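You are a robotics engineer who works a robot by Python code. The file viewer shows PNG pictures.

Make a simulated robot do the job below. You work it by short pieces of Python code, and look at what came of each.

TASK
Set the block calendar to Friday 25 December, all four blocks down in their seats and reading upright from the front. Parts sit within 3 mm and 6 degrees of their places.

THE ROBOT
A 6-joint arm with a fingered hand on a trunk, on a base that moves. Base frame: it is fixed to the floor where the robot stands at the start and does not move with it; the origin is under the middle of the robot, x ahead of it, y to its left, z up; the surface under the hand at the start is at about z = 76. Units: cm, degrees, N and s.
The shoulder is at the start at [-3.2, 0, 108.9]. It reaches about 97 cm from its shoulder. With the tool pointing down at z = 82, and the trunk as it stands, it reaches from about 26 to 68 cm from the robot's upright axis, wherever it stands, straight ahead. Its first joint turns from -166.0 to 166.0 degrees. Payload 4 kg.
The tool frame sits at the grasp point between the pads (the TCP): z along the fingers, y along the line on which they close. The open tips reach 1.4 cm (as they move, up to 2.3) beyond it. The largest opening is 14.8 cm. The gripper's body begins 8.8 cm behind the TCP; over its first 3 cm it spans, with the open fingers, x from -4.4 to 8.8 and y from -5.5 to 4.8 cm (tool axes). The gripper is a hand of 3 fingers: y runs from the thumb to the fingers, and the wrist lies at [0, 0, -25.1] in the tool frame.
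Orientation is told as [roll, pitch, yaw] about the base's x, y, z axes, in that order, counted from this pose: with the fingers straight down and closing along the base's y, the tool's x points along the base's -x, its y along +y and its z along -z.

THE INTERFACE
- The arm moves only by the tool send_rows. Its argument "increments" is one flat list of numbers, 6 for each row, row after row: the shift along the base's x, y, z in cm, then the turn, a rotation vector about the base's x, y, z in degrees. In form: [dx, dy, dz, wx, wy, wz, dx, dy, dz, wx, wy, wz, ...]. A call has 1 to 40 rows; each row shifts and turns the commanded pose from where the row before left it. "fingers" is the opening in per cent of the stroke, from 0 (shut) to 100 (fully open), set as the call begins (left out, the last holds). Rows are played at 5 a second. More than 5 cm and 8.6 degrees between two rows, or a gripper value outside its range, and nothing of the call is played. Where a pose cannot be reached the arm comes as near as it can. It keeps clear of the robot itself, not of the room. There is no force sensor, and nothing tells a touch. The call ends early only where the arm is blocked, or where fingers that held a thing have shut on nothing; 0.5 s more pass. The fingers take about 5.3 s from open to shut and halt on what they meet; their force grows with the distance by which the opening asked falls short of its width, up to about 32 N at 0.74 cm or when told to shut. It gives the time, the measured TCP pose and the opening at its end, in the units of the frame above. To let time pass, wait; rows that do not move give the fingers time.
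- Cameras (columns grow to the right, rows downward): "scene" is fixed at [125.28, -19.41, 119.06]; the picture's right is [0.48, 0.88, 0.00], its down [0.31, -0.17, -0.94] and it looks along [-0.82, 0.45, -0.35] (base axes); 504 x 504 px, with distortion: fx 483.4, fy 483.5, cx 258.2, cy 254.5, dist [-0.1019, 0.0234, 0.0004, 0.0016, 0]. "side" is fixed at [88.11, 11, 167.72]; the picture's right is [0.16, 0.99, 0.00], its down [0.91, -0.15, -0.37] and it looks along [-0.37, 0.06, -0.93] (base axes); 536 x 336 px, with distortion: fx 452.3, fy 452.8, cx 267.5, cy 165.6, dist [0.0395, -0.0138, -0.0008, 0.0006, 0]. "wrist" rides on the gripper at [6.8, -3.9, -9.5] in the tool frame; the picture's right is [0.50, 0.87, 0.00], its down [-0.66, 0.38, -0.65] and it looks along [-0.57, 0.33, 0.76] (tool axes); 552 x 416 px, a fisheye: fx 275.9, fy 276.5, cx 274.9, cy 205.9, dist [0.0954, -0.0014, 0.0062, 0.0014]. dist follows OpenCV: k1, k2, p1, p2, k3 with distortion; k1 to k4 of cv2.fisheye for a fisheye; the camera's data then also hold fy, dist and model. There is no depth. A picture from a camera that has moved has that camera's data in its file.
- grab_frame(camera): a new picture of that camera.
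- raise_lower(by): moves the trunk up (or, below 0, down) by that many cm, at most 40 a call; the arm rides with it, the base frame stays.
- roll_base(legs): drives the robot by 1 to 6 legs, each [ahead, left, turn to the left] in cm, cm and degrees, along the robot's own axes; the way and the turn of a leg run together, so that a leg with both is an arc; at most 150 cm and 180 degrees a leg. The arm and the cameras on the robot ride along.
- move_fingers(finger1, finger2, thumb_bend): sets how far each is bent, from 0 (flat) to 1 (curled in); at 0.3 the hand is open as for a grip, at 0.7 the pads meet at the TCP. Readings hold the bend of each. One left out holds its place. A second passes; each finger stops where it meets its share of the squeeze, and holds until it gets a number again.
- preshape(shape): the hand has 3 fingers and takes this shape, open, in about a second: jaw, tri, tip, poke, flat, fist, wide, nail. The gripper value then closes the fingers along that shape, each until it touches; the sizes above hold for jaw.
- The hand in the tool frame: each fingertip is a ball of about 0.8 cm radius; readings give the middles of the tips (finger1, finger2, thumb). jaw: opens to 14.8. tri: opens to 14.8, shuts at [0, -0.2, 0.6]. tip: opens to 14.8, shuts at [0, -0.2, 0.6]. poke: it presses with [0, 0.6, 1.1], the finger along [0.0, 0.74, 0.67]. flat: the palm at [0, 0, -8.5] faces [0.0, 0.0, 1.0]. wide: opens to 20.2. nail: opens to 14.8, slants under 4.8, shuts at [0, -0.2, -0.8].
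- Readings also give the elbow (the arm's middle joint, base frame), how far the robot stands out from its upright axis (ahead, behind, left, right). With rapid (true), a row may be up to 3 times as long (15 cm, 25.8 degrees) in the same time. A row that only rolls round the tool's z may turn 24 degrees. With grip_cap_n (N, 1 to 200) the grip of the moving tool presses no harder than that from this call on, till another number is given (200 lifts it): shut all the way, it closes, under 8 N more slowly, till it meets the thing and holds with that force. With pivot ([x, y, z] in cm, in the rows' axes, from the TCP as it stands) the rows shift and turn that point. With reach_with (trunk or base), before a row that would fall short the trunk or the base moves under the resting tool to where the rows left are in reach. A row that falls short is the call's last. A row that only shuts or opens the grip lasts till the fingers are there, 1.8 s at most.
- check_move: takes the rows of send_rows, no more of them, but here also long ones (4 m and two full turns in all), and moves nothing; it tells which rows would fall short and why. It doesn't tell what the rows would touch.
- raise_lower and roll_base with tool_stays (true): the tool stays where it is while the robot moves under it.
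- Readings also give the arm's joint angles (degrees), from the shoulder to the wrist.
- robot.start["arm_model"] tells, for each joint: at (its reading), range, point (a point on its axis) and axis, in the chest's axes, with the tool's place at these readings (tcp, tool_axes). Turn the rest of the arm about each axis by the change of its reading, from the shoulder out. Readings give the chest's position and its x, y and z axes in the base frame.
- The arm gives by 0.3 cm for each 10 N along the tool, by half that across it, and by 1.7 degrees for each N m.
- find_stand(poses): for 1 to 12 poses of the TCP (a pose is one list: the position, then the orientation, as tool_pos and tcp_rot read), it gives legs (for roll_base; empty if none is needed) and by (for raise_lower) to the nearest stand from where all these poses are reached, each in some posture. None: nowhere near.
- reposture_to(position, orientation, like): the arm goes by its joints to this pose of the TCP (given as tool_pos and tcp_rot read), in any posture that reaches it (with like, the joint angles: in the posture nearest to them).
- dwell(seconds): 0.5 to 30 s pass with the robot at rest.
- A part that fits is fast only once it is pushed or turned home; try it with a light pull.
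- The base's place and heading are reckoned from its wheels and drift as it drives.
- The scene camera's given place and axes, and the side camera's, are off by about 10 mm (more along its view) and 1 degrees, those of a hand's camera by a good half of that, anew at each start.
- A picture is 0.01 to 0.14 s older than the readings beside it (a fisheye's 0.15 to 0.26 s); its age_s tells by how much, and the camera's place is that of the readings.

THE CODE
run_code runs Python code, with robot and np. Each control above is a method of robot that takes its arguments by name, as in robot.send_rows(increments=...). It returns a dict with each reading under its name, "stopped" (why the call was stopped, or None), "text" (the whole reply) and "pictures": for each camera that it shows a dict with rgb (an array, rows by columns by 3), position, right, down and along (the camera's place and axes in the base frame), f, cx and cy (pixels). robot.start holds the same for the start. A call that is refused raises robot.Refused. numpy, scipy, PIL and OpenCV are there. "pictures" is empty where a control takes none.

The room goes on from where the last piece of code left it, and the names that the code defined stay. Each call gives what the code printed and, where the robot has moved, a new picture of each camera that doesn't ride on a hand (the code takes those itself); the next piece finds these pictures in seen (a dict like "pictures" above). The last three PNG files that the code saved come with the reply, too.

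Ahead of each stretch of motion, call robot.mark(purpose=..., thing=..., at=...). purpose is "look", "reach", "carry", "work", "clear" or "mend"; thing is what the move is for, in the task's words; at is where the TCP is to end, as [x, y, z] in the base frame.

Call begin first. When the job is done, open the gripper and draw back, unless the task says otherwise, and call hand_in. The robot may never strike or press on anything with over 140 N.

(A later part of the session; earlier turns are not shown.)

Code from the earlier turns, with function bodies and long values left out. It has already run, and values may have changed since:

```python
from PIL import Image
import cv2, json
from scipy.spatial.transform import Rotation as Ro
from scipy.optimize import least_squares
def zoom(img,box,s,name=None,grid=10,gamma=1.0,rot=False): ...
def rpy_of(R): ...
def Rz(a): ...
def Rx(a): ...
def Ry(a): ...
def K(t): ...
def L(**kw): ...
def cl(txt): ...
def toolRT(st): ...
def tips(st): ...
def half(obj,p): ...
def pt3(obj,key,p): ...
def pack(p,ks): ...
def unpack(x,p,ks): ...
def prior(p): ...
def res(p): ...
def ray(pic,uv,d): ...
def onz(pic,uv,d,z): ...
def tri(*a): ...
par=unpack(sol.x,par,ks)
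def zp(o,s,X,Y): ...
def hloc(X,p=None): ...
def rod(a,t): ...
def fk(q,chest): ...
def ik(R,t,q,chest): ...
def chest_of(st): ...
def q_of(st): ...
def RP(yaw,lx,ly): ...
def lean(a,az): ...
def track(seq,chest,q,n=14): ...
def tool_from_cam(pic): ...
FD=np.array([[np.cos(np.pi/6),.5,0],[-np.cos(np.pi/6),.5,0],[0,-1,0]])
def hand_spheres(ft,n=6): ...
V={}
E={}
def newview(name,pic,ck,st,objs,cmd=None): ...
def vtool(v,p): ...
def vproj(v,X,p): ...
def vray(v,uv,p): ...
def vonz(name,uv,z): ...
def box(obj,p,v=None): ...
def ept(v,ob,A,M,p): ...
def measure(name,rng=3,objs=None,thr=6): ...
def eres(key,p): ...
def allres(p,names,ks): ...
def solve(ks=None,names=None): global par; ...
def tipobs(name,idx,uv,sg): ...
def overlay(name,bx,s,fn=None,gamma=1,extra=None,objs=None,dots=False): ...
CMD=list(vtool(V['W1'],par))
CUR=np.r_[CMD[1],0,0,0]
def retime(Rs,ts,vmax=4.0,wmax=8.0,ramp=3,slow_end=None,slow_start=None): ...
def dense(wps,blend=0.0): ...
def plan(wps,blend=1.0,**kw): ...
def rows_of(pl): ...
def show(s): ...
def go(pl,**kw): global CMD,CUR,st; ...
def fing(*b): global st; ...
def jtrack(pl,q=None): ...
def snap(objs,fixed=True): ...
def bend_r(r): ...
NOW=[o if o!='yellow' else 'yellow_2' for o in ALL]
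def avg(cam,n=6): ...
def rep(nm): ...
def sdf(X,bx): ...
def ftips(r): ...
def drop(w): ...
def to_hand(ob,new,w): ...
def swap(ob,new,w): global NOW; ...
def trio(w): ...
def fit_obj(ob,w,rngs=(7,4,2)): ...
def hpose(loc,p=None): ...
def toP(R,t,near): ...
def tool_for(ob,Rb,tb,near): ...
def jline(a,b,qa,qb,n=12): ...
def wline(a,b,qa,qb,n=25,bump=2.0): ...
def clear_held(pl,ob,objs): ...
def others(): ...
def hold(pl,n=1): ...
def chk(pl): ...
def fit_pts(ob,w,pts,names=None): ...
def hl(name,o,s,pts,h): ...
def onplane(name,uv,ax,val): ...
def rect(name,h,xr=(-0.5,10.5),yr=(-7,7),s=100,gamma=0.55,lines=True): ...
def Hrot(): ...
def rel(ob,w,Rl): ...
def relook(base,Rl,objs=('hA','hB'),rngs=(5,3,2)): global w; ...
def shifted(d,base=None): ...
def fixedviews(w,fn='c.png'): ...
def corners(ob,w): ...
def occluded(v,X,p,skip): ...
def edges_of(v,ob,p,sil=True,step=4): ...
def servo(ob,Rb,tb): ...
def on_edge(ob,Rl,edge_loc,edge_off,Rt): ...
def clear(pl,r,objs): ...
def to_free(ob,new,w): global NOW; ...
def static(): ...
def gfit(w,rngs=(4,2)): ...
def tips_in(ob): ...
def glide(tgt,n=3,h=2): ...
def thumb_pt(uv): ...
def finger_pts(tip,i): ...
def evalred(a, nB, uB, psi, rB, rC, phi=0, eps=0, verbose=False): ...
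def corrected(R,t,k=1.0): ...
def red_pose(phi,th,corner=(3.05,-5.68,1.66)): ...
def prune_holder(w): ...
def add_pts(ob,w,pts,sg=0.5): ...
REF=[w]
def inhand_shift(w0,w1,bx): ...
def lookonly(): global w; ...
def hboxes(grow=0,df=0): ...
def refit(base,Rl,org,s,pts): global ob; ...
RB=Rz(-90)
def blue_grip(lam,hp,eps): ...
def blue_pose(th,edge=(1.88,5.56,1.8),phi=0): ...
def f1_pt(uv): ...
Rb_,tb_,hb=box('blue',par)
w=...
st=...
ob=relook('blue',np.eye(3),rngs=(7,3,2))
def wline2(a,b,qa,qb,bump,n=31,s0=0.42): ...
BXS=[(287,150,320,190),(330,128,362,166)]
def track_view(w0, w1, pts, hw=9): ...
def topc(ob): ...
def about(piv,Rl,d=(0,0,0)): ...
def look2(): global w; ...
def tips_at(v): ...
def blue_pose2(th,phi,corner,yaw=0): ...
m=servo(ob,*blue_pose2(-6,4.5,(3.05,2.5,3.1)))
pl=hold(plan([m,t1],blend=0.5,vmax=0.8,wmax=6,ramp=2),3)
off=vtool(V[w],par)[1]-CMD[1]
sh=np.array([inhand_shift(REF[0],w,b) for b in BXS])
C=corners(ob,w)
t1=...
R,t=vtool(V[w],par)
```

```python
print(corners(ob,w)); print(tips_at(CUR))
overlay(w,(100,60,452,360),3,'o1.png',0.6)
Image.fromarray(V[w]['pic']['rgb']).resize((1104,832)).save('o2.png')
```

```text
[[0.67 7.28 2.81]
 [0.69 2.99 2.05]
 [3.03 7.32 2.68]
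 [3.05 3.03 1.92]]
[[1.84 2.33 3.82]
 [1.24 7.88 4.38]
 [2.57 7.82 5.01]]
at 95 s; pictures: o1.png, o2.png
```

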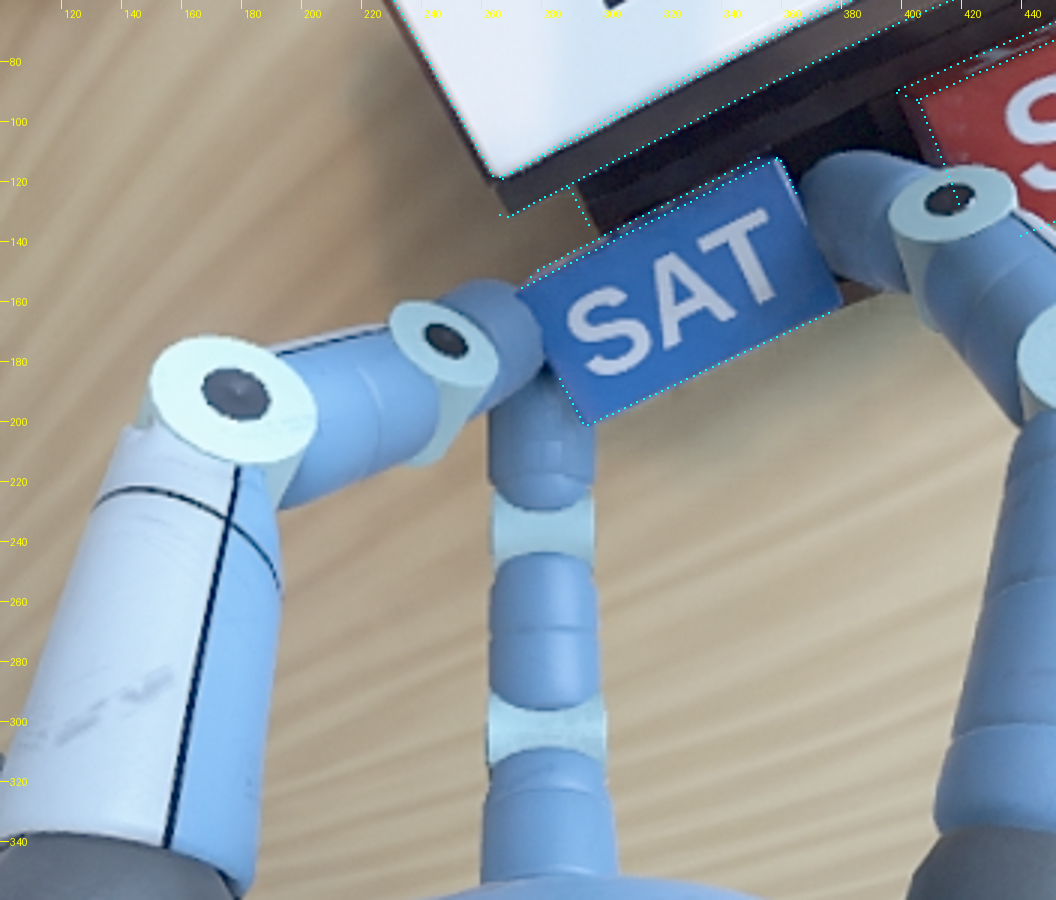

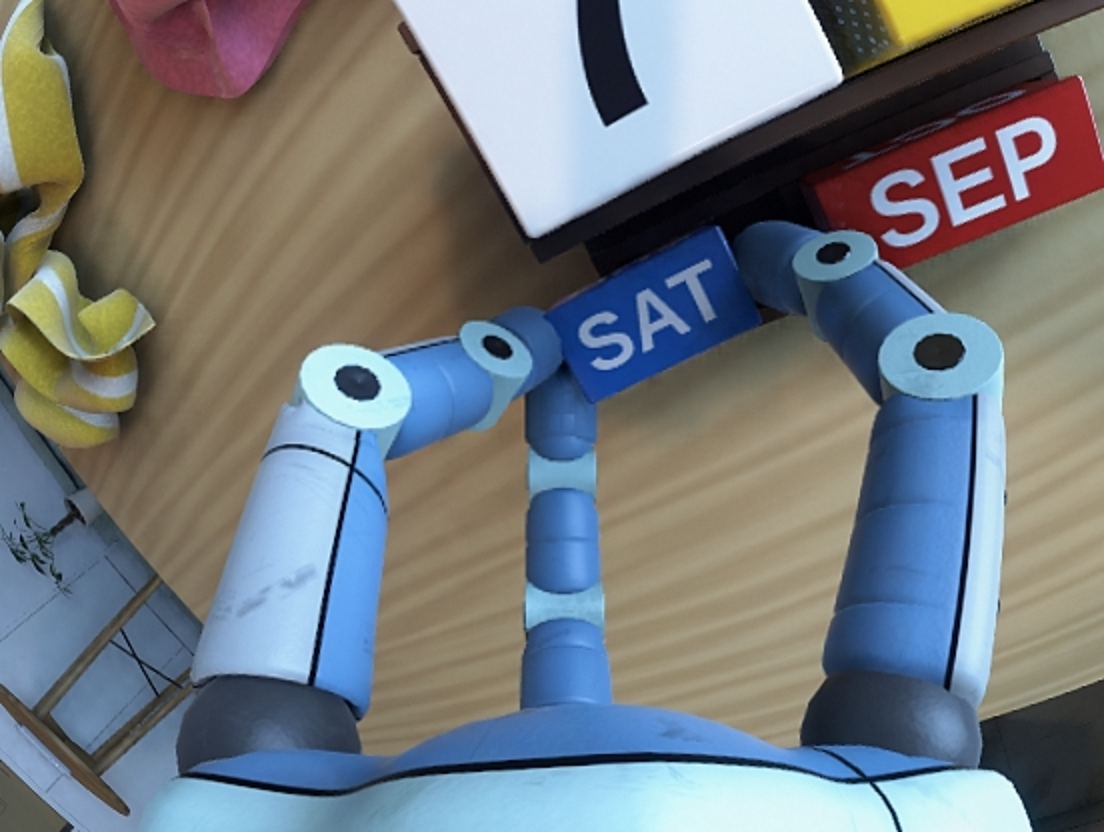

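```python
tgt=servo(ob,*blue_pose2(9,0.5,(3.07,2.95,1.85))); print(tgt, tgt-CUR)
robot.mark(purpose='carry',thing='weekday block (FRI)',at=[float(x) for x in tgt[:3]])
go(glide(tgt,2,2)); lookonly()
print([inhand_shift(REF[0],w,b) for b in BXS]); print(corners(ob,w))
R_,t_=vtool(V[w],par); print(hloc(np.array(st['fingertips'])@R_.T+t_))
overlay(w,(200,60,480,260),4,'o1.png',0.6); fixedviews(w)
```

```text
[  69.94   43.33   80.95 -254.83  -23.76   -1.21] [-0.08  0.01 -0.21 -0.35 -2.55  1.78]
{'t': 95.5, 'tool_pos': [69.93, 43.29, 80.95], 'tcp_rot': [-23.3, 4.9, 104.1], 'finger_gap': 4.18, 'bend': [0.46, 0.7, 0.69], 'fingertips': [[4.47, 2.54, 0.68], [-0.7, 0.36, 0.66], [-0.01, -0.93, 0.52]], 'joint angles': [-31.4, 42.5, 0.0, 94.4, 130.5, -20.4, 59.7], 'chest position': [10.62, 14.28, 109.38], 'stopped': None}
rows 4 err [-0.01 -0.04  0.  ] [ 0.01  0.01 -0.05]
d [ 0.02  0.02 -0.09  0.07  0.09  0.08] err [ 0.   -0.11 -0.14]
W46 {'white_f': '43 -0.06/0.21', 'yellow_f': '8 0.21/0.21', 'red_f': '25 -0.06/0.09', 'hA': '1 0.82/0.82', 'hB': '4 0.13/0.36'}
[array([0.03, 0.03, 0.99]), array([0.05, 0.  , 0.99])]
[[0.72 3.03 1.88]
 [0.74 7.33 2.59]
 [3.09 3.02 1.87]
 [3.11 7.33 2.57]]
[[1.79 2.19 3.56]
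 [1.24 7.76 4.  ]
 [2.53 7.7  4.69]]
at 96 s; pictures: scene, side, o1.png, c.png
```

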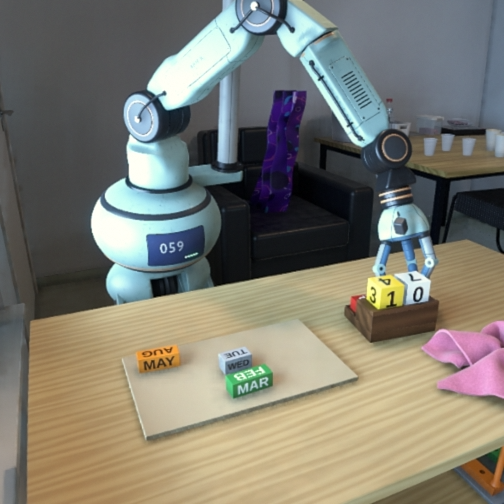

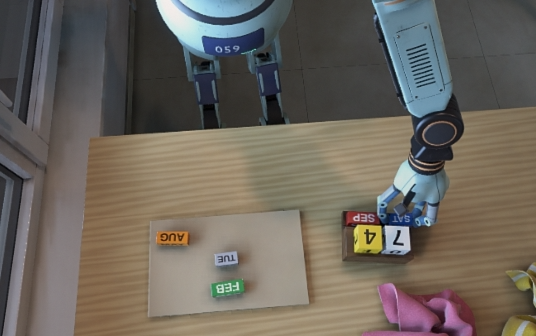

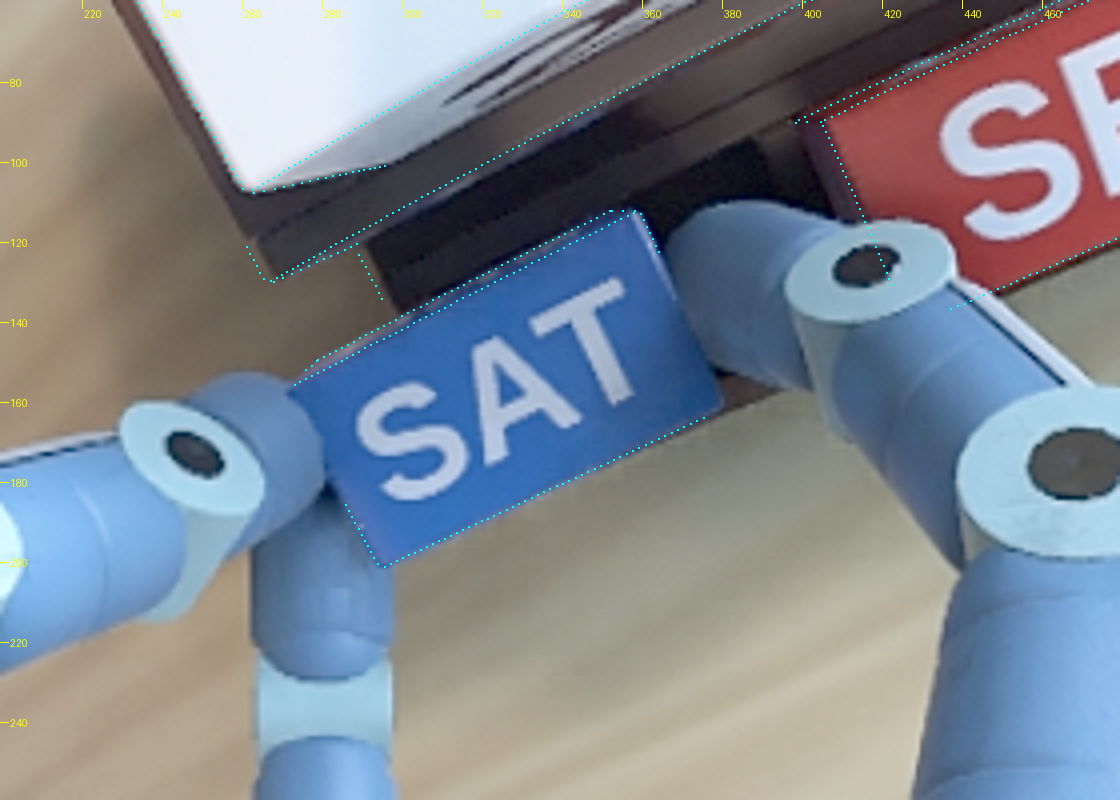

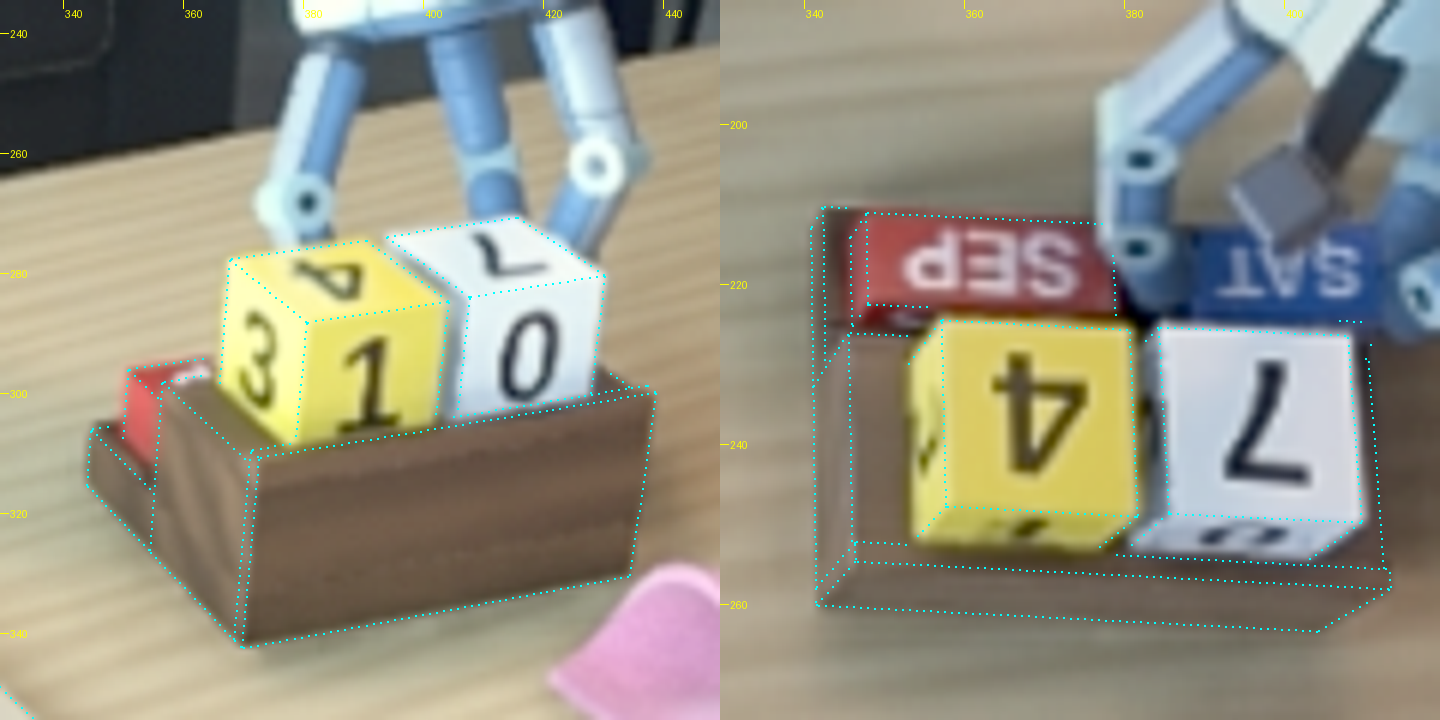

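```python
to_free(ob,'blue_f',w); print(NOW)
robot.mark(purpose='clear',thing='weekday block (FRI)',at=[float(x) for x in CUR[:3]])
fing(bend_r(5.5),bend_r(1.3),bend_r(1.35))
w=snap(NOW)
for r in(4,2,1.5): measure(w,r,[o for o in others() if o not in('board','hC','blue_f')]); prune_holder(w); solve(['d'+w],[w])
print('d',par['d'+w]); rep(w)
R_,t_=vtool(V[w],par); print(hloc(np.array(st['fingertips'])@R_.T+t_))
overlay(w,(200,60,480,260),4,'o1.png',0.6); fixedviews(w)
```

```text
['white_f', 'yellow_f', 'red_f', 'orange', 'gray', 'green', 'blue_f', 'board', 'hA', 'hB', 'hC']
{'t': 96.8, 'tool_pos': [69.92, 43.28, 80.92], 'tcp_rot': [-23.2, 5.0, 104.3], 'finger_gap': 4.52, 'bend': [0.45, 0.67, 0.67], 'fingertips': [[4.65, 2.7, 0.82], [-1.2, 0.58, 0.56], [-0.01, -1.25, 0.63]], 'joint angles': [-31.5, 42.6, 0.0, 94.3, 130.5, -20.5, 59.7], 'chest position': [10.61, 14.29, 109.38], 'stopped': None}
r [5.38 1.33 1.25]
d [ 0.13  0.12 -0.02  0.    0.04 -0.67]
W47 {'white_f': '42 -0.04/0.14', 'yellow_f': '9 0.35/0.40', 'red_f': '17 0.45/0.45', 'hA': '1 -0.08/0.08', 'hB': '6 0.01/0.65'}
[[1.81 2.09 3.44]
 [0.89 8.22 3.99]
 [2.92 7.95 4.75]]
at 97 s; pictures: scene, side, o1.png, c.png
```

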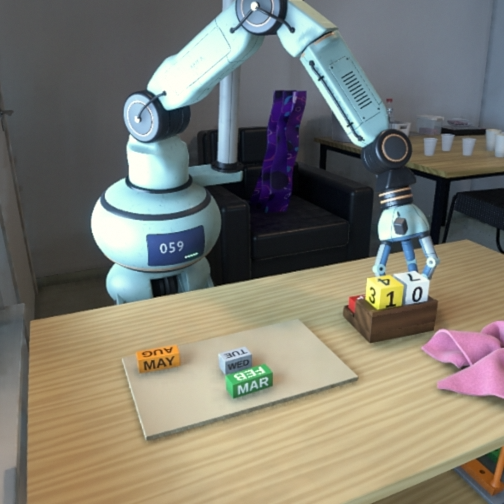

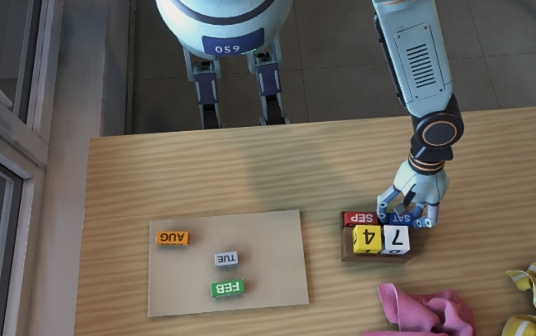

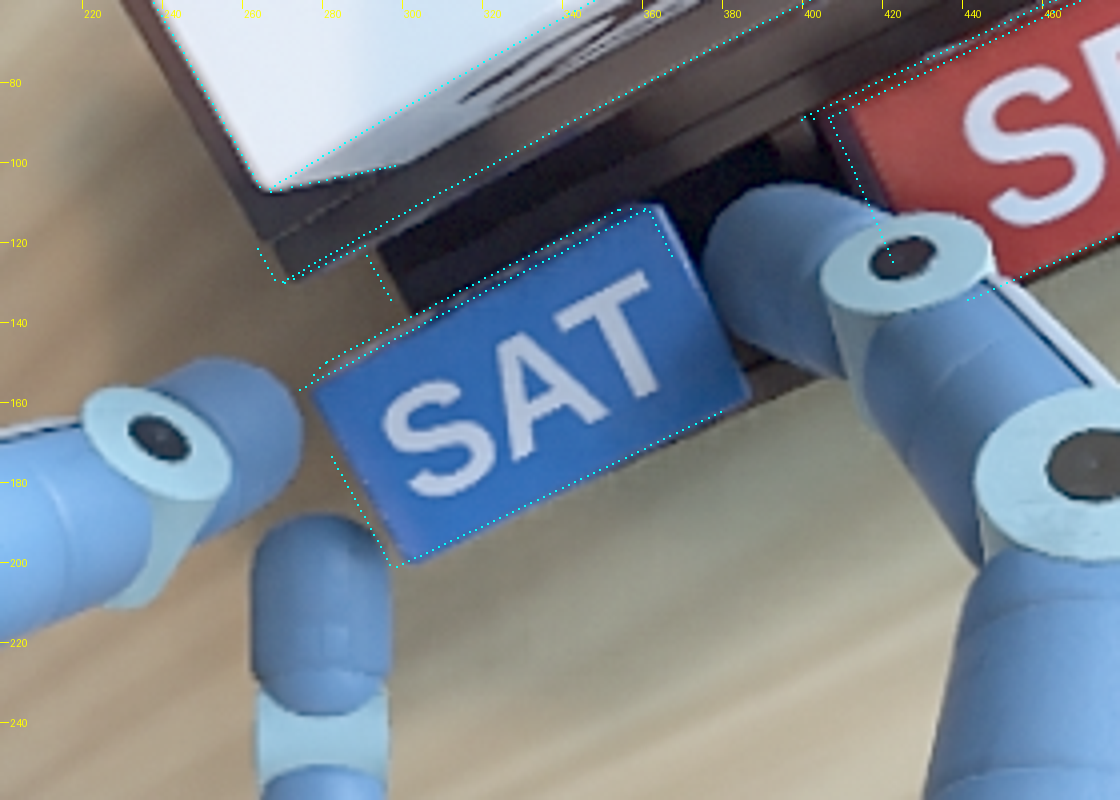

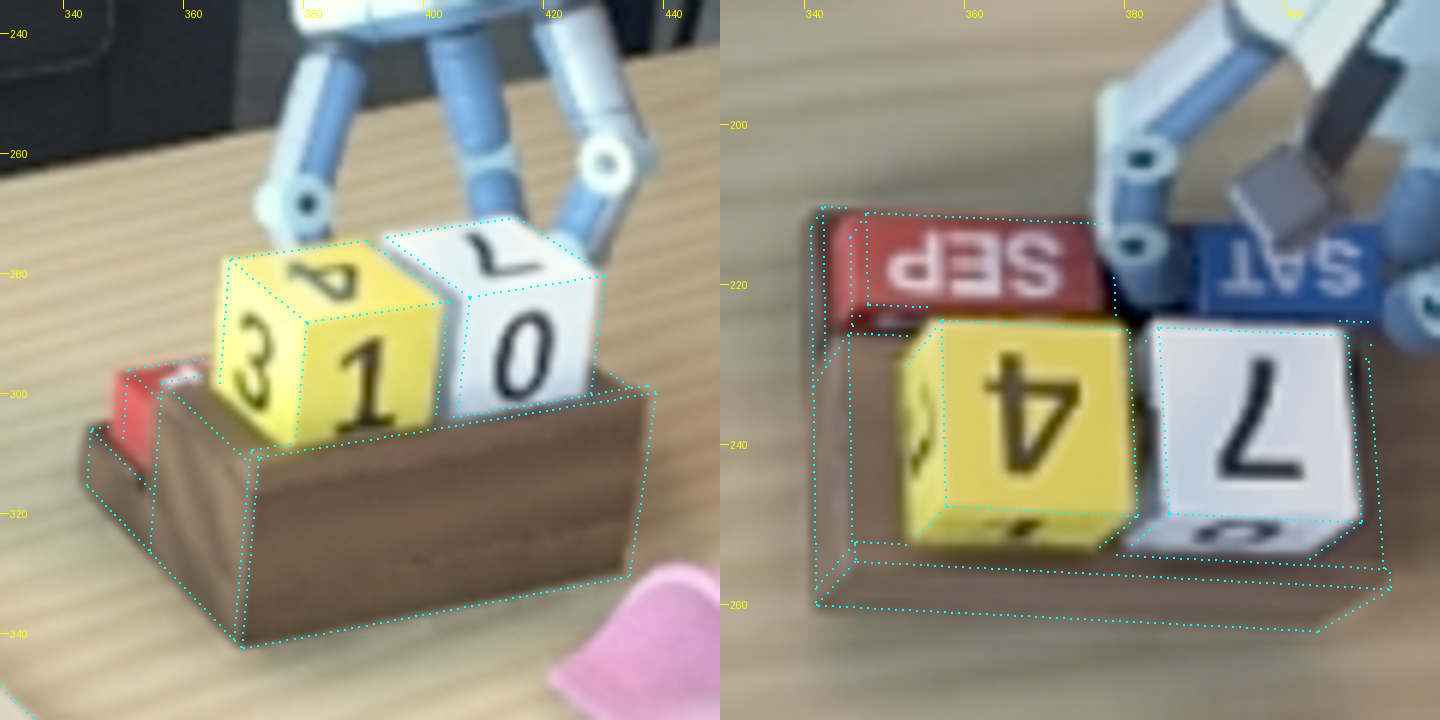

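```python
def shift2(a,b,bx):
    A=cv2.cvtColor(V[a]['pic']['rgb'],cv2.COLOR_RGB2GRAY).astype(np.float32); B=cv2.cvtColor(V[b]['pic']['rgb'],cv2.COLOR_RGB2GRAY).astype(np.float32)
    M=np.array([[1,0,bx[0]],[0,1,bx[1]]],np.float32); cc,M=cv2.findTransformECC(A[bx[1]:bx[3],bx[0]:bx[2]],B,M,cv2.MOTION_TRANSLATION,(3,100,1e-5),None,1); return np.r_[M[:,2]-bx[:2],cc]
for nm,bx in dict(yel=(358,227,380,247),white=(386,227,408,247),red=(350,212,375,223),hand=(400,165,440,200),holder=(338,245,360,266),holderL=(400,252,418,268),green=(205,275,250,302)).items(): print('D',nm,shift2('D46','D47',bx))
for nm,bx in dict(yel=(366,288,402,310),white=(408,284,428,302),hand=(380,200,425,240),holder=(355,315,385,345),holderL=(420,305,442,336),green=(220,360,275,400)).items(): print('S',nm,shift2('S46','S47',bx))
for nm,bx in dict(cloth=(5,100,85,230),pink=(60,2,150,55),white=(240,50,340,100),table=(330,220,420,310),red=(440,60,530,110)).items(): print('W',nm,shift2('W46','W47',bx))
im=Image.new('RGB',(1400,700)); im.paste(zoom(V['W46']['pic']['rgb'],(350,10,550,210),3.5,gamma=.5,grid=20) if False else zoom(V['W46']['pic']['rgb'],(375,10,550,185),4,gamma=.5,grid=20),(0,0)); im.paste(zoom(V['W47']['pic']['rgb'],(375,10,550,185),4,gamma=.5,grid=20),(700,0)); im.save('o1.png')
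im=Image.new('RGB',(1400,700)); im.paste(zoom(V['S46']['pic']['rgb'],(335,280,385,330),14,gamma=.6,grid=10),(0,0)); im.paste(zoom(V['S47']['pic']['rgb'],(335,280,385,330),14,gamma=.6,grid=10),(700,0)); im.save('o2.png')
```

```text
D yel [-0.85  0.06  0.99]
D white [-0.99 -0.39  0.99]
D red [-1.97  0.2   0.96]
D hand [-0.05 -0.01  1.  ]
D holder [-0.73  0.11  0.99]
D holderL [-0.47 -0.7   0.99]
D green [-0.  0.  1.]
S yel [-0.69  0.27  0.99]
S white [-0.89 -0.07  1.  ]
S hand [-0.02  0.15  1.  ]
S holder [-0.79  0.34  0.99]
S holderL [-0.66  0.03  0.99]
S green [-0.  0.  1.]
W cloth [-0.4   0.19  0.99]
W pink [-0.31  0.85  0.98]
W white [ 4.01 -0.68  1.  ]
W table [ 1.89 -0.86  0.99]
W red [ 5.3  -4.19  0.98]
at 97 s; pictures: o1.png, o2.png
```

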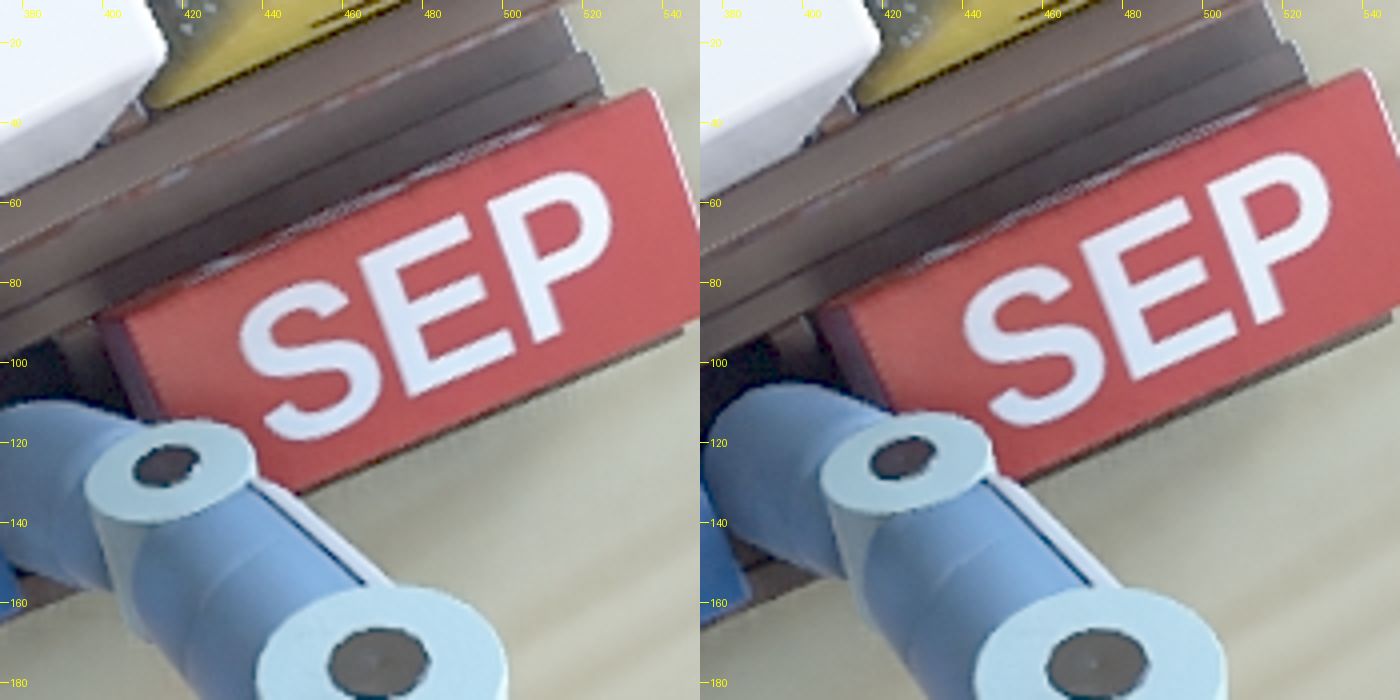

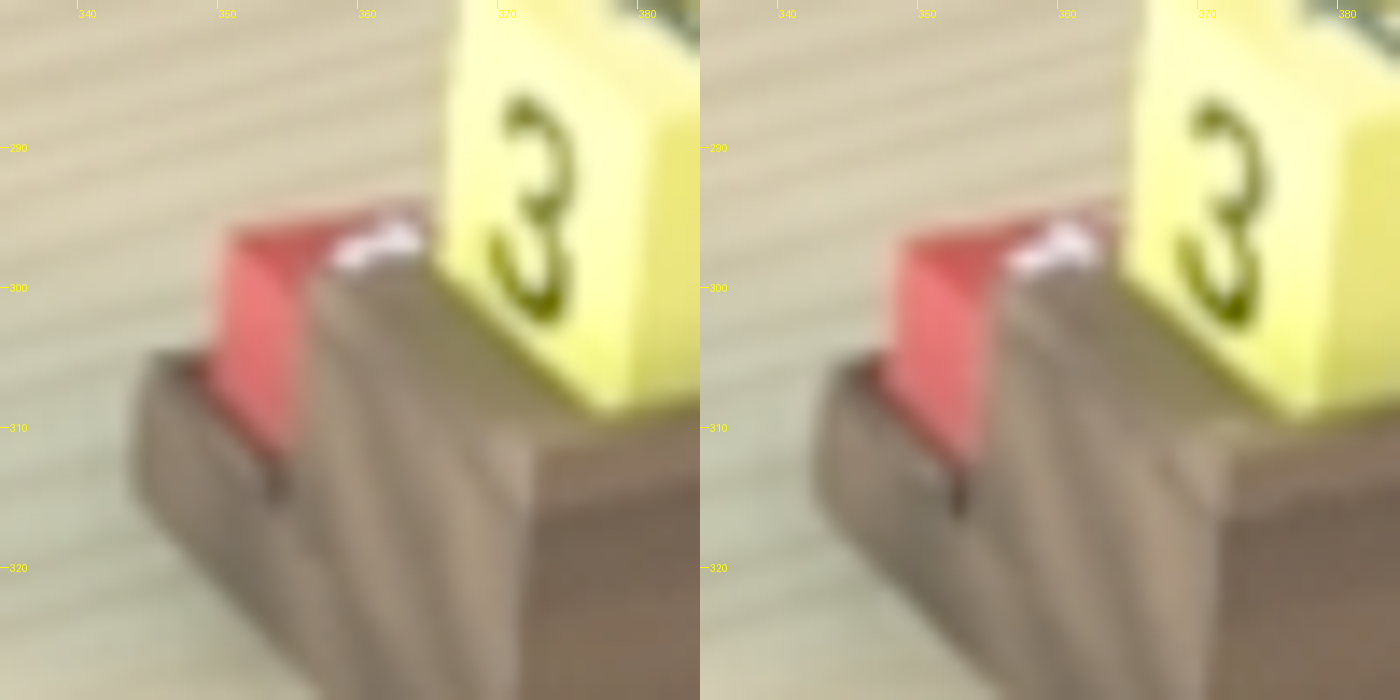

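```python
R46,t46=vtool(V['W46'],par)
OLD={k:par[k].copy() for k in('holder','white_f','yellow_f','red_f','blue_f')}
def move_all(d,ks=('white_f','yellow_f','red_f','blue_f')):
    q=OLD['holder']; R=Rz(d[2]); o=np.r_[q[:2],0]; dd=Rz(q[2])@np.r_[d[:2],0]
    par['holder']=q+np.r_[dd[:2],d[2]]
    for k in ks: par[k]=np.r_[o+dd+R@(OLD[k][:3]-o),np.degrees(Ro.from_matrix(R@Ro.from_rotvec(np.radians(OLD[k][3:])).as_matrix()).as_rotvec())]
# rigid shift from the image shifts
obs=[('D46',(6.9,-2.5,9.4),(-.85,.06)),('D46',(6.9,2.5,9.4),(-.99,-.39)),('D46',(9.5,-6,3),(-.73,.11)),('S46',(9.1,-3,7.5),(-.69,.27)),('S46',(9.1,2.5,7.5),(-.89,-.07)),('S46',(9.8,-6.2,2),(-.79,.34)),('S46',(9.8,6.2,2),(-.66,.03))]
def rs(d):
    o=[]
    for nm,l,s in obs:
        move_all(np.zeros(3)); a=vproj(V[nm],hpose(l)[None],par)[0]; move_all(d); o+=list(vproj(V[nm],hpose(l)[None],par)[0]-a-s)
    return np.array(o)
sol=least_squares(rs,np.zeros(3),diff_step=1e-3); print(sol.x,sol.fun); move_all(sol.x)
for r in(3,2,1.5): measure(w,r,['white_f','yellow_f','hA','hB']); E.pop((w,'red_f'),None); prune_holder(w); solve(['d'+w],[w])
R_,t_=vtool(V[w],par); print('tool change',t_-t46,np.degrees(Ro.from_matrix(R_@R46.T).as_rotvec()))
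fit_obj('red_f',w,(4,2,1.5)); print(corners('red_f',w))
fit_obj('blue_f',w,(3,2,1.5)); print(corners('blue_f',w))
for i in range(3): print(hloc(finger_pts(np.array(st['fingertips'][i]),i)@R_.T+t_))
overlay(w,(230,10,550,230),4,'o1.png',0.6); fixedviews(w)
```

```text
[-0.01 -0.21  0.42] [-0.03 -0.06  0.09  0.2   0.    0.03 -0.06 -0.12  0.04  0.12  0.13 -0.1  -0.23 -0.05]
tool change [ 0.02 -0.04  0.12] [-0.13 -0.04 -0.4 ]
red_f [68.07 33.33 78.98] [  86.42   -0.59 -101.34] par [ 68.07  33.33  78.98  60.66 -74.87 -79.03] sd [0.02 0.03 0.11 1.09 0.92 1.59]
[[ 0.57  0.39  1.84]
 [ 0.64 -5.74  1.9 ]
 [ 2.94  0.42  1.69]
 [ 3.   -5.72  1.75]]
blue_f [69.66 40.65 79.46] [   0.3     7.6  -101.27] par [  69.66   40.65   79.46    6.93    5.25 -101.12] sd [0.04 0.05 0.07 2.36 3.4  0.39]
[[0.69 7.15 2.57]
 [0.75 2.83 1.99]
 [3.06 7.18 2.58]
 [3.11 2.86 2.01]]
[[-1.92  2.83 12.62]
 [-0.45  0.21  8.57]
 [ 0.84  1.56  5.77]
 [ 1.82  2.14  3.52]]
[[-4.69  8.58 12.06]
 [-3.51  9.61  7.29]
 [-0.91  8.76  5.38]
 [ 0.85  8.19  4.05]]
[[ 1.21  8.09 14.52]
 [ 3.86  8.97 10.35]
 [ 3.29  8.38  7.12]
 [ 2.94  7.99  4.84]]
at 97 s; pictures: o1.png, c.png
```

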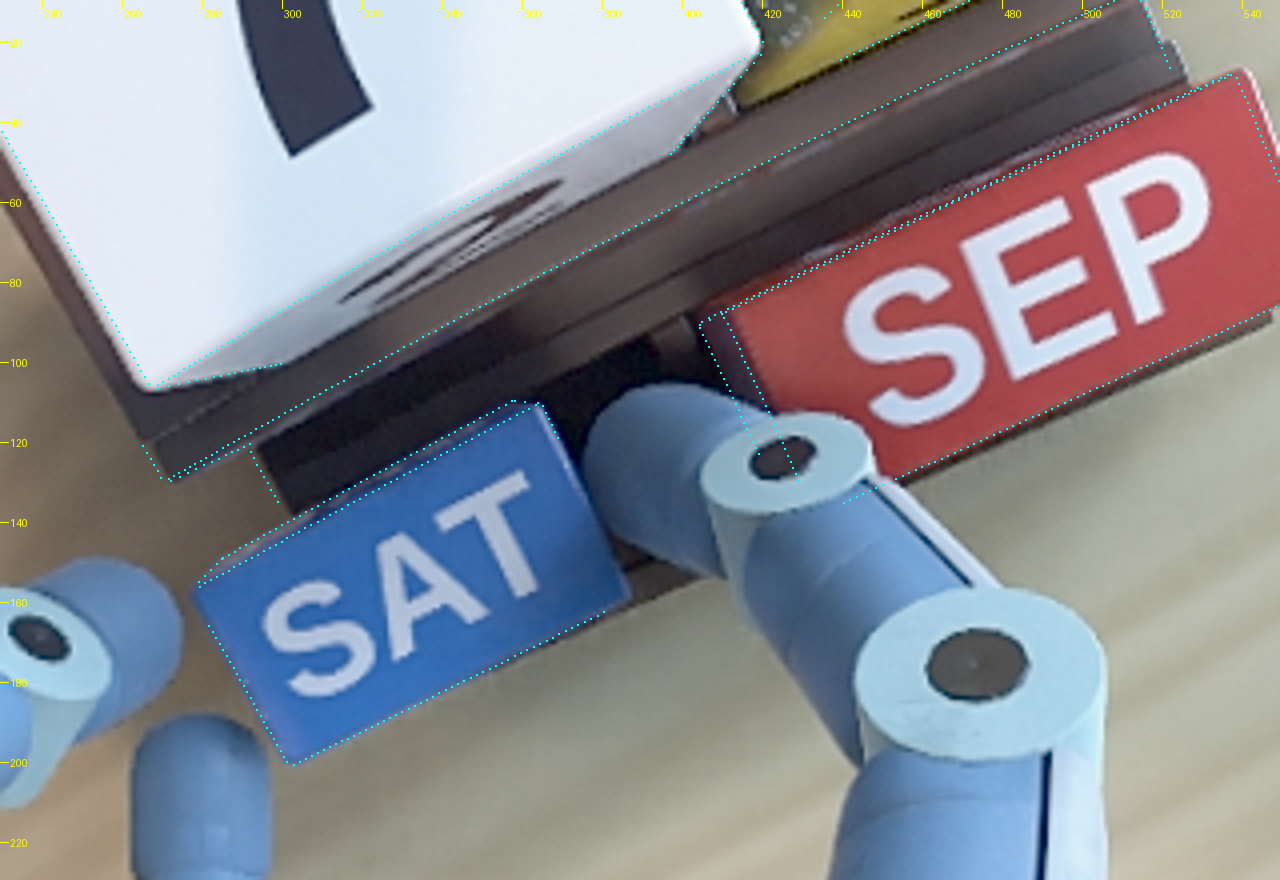

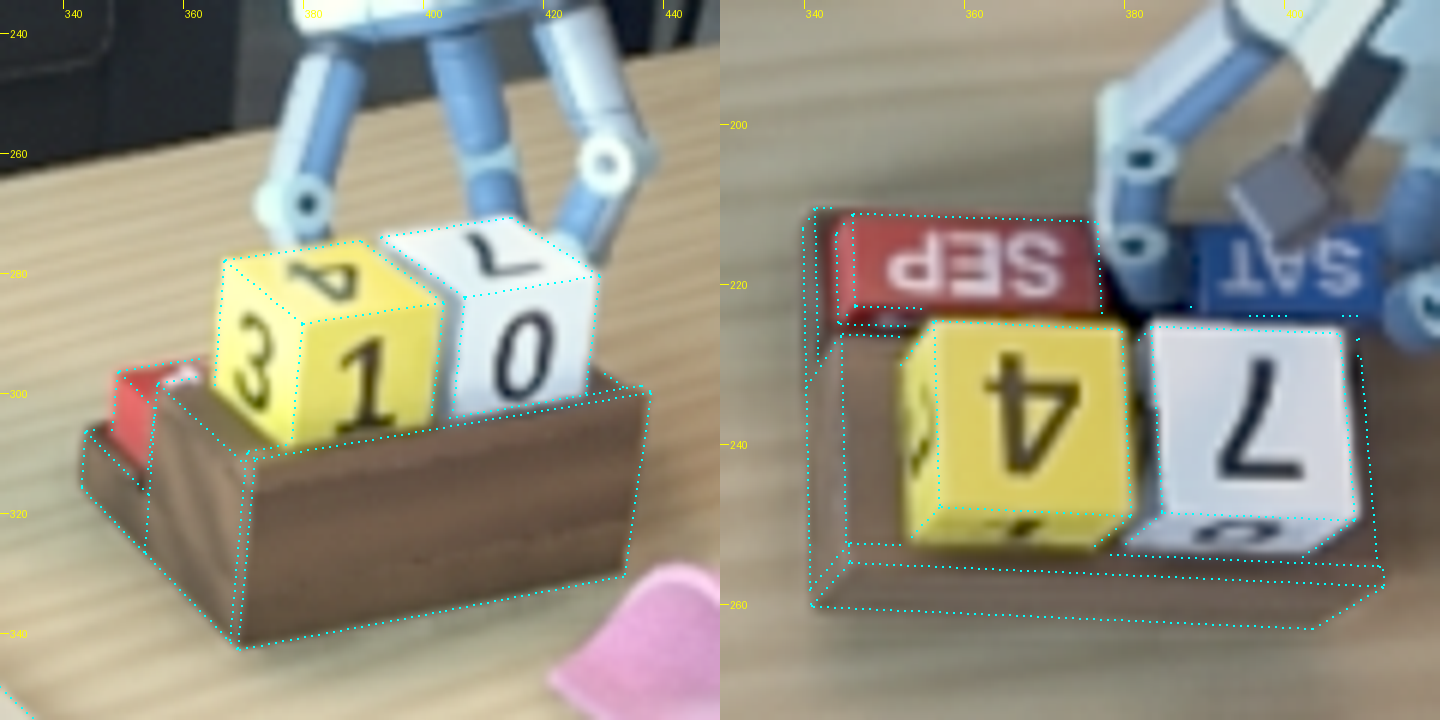

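```python
R_,t_=vtool(V[w],par); FT=np.array(st['fingertips']); FT[0]=FD[0]*5.55+[0,0,0.75]
act=hloc(FT@R_.T+t_); cmdt=hloc(FT@CMD[0].T+CMD[1]); print(act,cmdt); OFF=(act-cmdt).mean(0); print(OFF)
pivB=cmdt[1]
def tp(v): return hloc(FT@RP(*v[3:]).T+v[:3])
n=10; pl=[]
for s in np.linspace(0,1,n+1)[1:]:
    e=s*s*(3-2*s)*.6+s*.4
    dy=-0.22*min(1,e/0.15); dz=-0.5*np.clip((e-0.35)/0.65,0,1); yaw=-6*np.clip((e-0.2)/0.8,0,1)
    pl.append(about(pivB,Rz(yaw)@Rx(-28*e),(0.03*e,dy,dz)))
pl=np.array(pl)
for v in pl: print(v,(tp(v)+OFF).round(2).tolist())
print(jtrack(pl)); chk(pl)
print(clear(pl,[5.55,1.33,1.3],['white_f','yellow_f','red_f','blue_f']))
```

```text
[[1.79 1.96 3.56]
 [0.9  8.27 4.08]
 [2.93 8.   4.83]] [[1.77 2.1  3.58]
 [0.85 8.41 4.1 ]
 [2.88 8.14 4.86]]
[ 0.04 -0.14 -0.02]
[  69.93   43.27   80.97 -254.51  -23.43    0.26] [[1.82, 1.86, 3.73], [0.89, 8.18, 4.08], [2.92, 7.94, 4.84]]
[  69.91   43.18   81.01 -254.02  -22.94    2.47] [[1.82, 1.73, 3.99], [0.89, 8.06, 4.08], [2.92, 7.85, 4.85]]
[  69.92   43.22   81.05 -253.79  -22.31    5.4 ] [[1.78, 1.72, 4.32], [0.9, 8.05, 4.08], [2.93, 7.87, 4.86]]
[  69.92   43.26   81.08 -254.01  -21.5     8.89] [[1.69, 1.73, 4.68], [0.9, 8.05, 4.06], [2.93, 7.88, 4.86]]
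[  69.92   43.31   81.02 -254.24  -20.56   12.57] [[1.59, 1.77, 4.98], [0.9, 8.05, 3.96], [2.93, 7.9, 4.76]]
[  69.93   43.37   80.96 -254.47  -19.53   16.22] [[1.49, 1.83, 5.27], [0.91, 8.05, 3.86], [2.93, 7.91, 4.67]]
[  69.94   43.42   80.9  -254.68  -18.47   19.65] [[1.4, 1.92, 5.54], [0.91, 8.05, 3.77], [2.94, 7.93, 4.57]]
[  69.95   43.46   80.84 -254.86  -17.47   22.65] [[1.32, 2.01, 5.78], [0.91, 8.05, 3.69], [2.94, 7.94, 4.49]]
[  69.96   43.5    80.8  -255.01  -16.64   25.04] [[1.27, 2.1, 5.96], [0.92, 8.05, 3.62], [2.95, 7.95, 4.42]]
[  69.97   43.53   80.76 -255.1   -16.06   26.61] [[1.23, 2.17, 6.08], [0.92, 8.05, 3.58], [2.95, 7.96, 4.37]]
[[-32.06  42.86  93.31 131.37 -22.7   58.58   0.  ]
 [-32.71  43.45  91.83 132.28 -25.84  57.1    0.  ]
 [-33.67  44.46  89.54 133.29 -30.1   55.74   0.  ]
 [-34.74  45.87  86.57 134.28 -35.21  54.73   0.  ]
 [-35.78  47.68  83.13 135.14 -40.59  53.69   0.  ]
 [-36.71  49.7   79.39 135.91 -46.    52.57   0.  ]
 [-37.51  51.82  75.56 136.54 -51.13  51.42   0.  ]
 [-38.14  53.87  71.92 137.01 -55.69  50.32   0.  ]
 [-38.59  55.63  68.81 137.33 -59.37  49.37   0.  ]
 [-38.87  56.87  66.64 137.52 -61.83  48.7    0.  ]]
every row is in reach
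{'white_f': 2.23, 'yellow_f': 3.05, 'red_f': 0.6, 'blue_f': -0.24, 'table': 2.78, 'holder': 1.16}
at 97 s; pictures: scene, side
```

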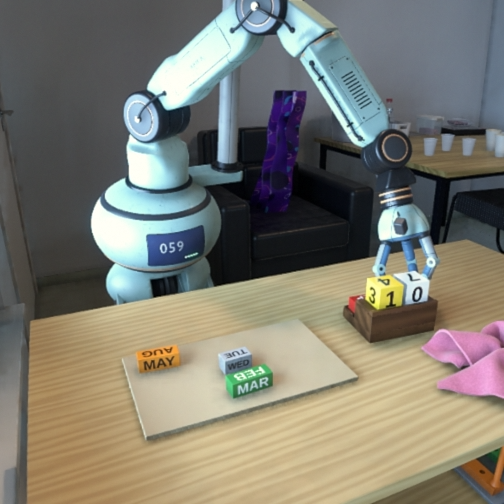

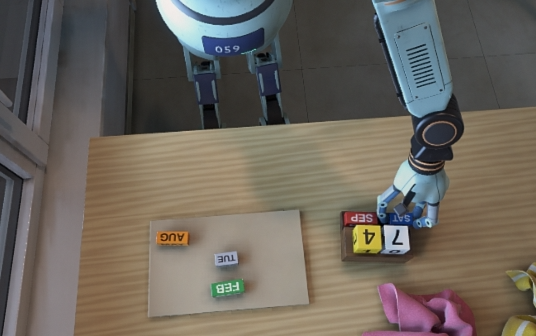

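```python
pl=[]
for s in np.linspace(0,1,n+1)[1:]:
    e=s*s*(3-2*s)*.6+s*.4
    dy=-0.3*min(1,e/0.12)+0.1*np.clip((e-0.3)/0.5,0,1); dz=-0.5*np.clip((e-0.35)/0.65,0,1); yaw=-6*np.clip((e-0.2)/0.8,0,1)
    pl.append(about(pivB,Rz(yaw)@Rx(-28*e),(0.03*e,dy,dz)))
pl=hold(np.array(pl),2)
robot.mark(purpose='reach',thing='weekday block (FRI), its outer end',at=[float(x) for x in pl[-1,:3]])
go(pl)
def look2(rs=(6,3,2,1.5),skip=('board','hC','blue_f')):
    global w,R_,t_
    w=snap(NOW)
    for r in rs: measure(w,r,[o for o in others() if o not in skip]); prune_holder(w); solve(['d'+w],[w])
    print('d',par['d'+w],'err',vtool(V[w],par)[1]-CMD[1]); rep(w); R_,t_=vtool(V[w],par); print('tips',hloc(np.array(st['fingertips'])@R_.T+t_))
look2()
overlay(w,(200,10,550,260),3.5,'o1.png',0.6); fixedviews(w)
```

```text
{'t': 99.3, 'tool_pos': [69.98, 43.33, 80.62], 'tcp_rot': [-9.8, 29.6, 102.2], 'finger_gap': 4.87, 'bend': [0.44, 0.67, 0.67], 'fingertips': [[4.82, 2.84, 0.53], [-1.21, 0.67, 0.61], [0.02, -1.45, 0.62]], 'joint angles': [-38.6, 56.8, 0.0, 67.1, 137.3, -61.3, 49.0], 'chest position': [10.61, 14.28, 109.38], 'stopped': None}
rows 12 err [ 0.01 -0.22 -0.14] [ 0.16 -0.18 -0.04]
d [ 0.11 -0.02 -0.04  0.04 -0.02 -0.57] err [ 0.08 -0.24 -0.21]
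W48 {'white_f': '45 -0.04/0.18', 'red_f': '36 0.35/0.36', 'hB': '10 0.22/0.22'}
tips [[1.13 2.15 6.05]
 [0.95 7.94 3.33]
 [3.22 7.96 4.24]]
Traceback (most recent call last):
  File "code79", line 15, in <module>
    overlay(w,(200,10,550,260),3.5,'o1.png',0.6); fixedviews(w)
    ~~~~~~~^^^^^^^^^^^^^^^^^^^^^^^^^^^^^^^^^^^^^
  File "code10", line 121, in overlay
    v=V[name]; im=zoom(v['pic']['rgb'],bx,s,gamma=gamma,grid=20); d=ImageDraw.Draw(im)
                  ~~~~^^^^^^^^^^^^^^^^^^^^^^^^^^^^^^^^^^^^^^^^^^
  File "code2", line 8, in zoom
    im=Image.fromarray(a).crop(box); im=im.resize((im.width*s,im.height*s),Image.BICUBIC)
                                        ~~~~~~~~~^^^^^^^^^^^^^^^^^^^^^^^^^^^^^^^^^^^^^^^^
TypeError: 'float' object cannot be interpreted as an integer
at 99 s; pictures: scene, side
```

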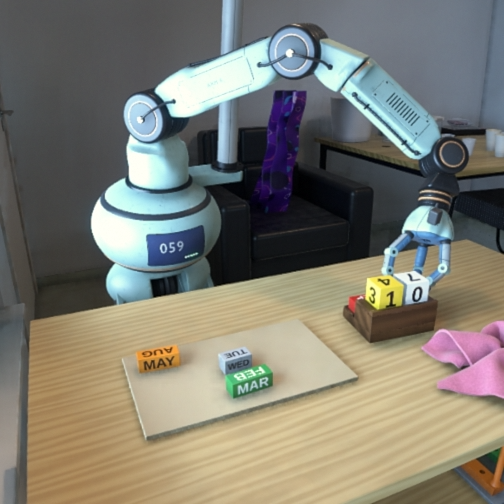

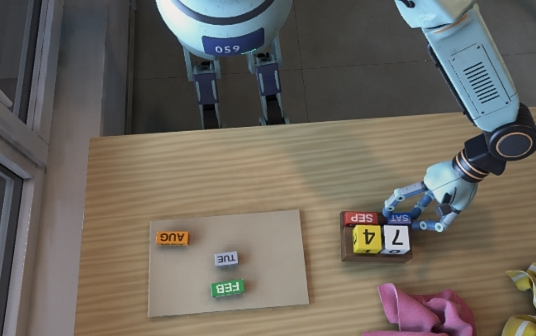

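```python
overlay(w,(220,20,540,260),4,'o1.png',0.6); fixedviews(w)
zoom(V[w]['pic']['rgb'],(220,100,420,240),6,gamma=.55,grid=10).save('o2.png')
for nm,bx in dict(yel=(358,227,380,247),red=(350,212,375,223)).items(): print('D',nm,shift2('D47','D48',bx))
```

```text
D yel [0.01 0.01 1.  ]
D red [-0.   -0.11  0.99]
at 99 s; pictures: o1.png, c.png, o2.png
```

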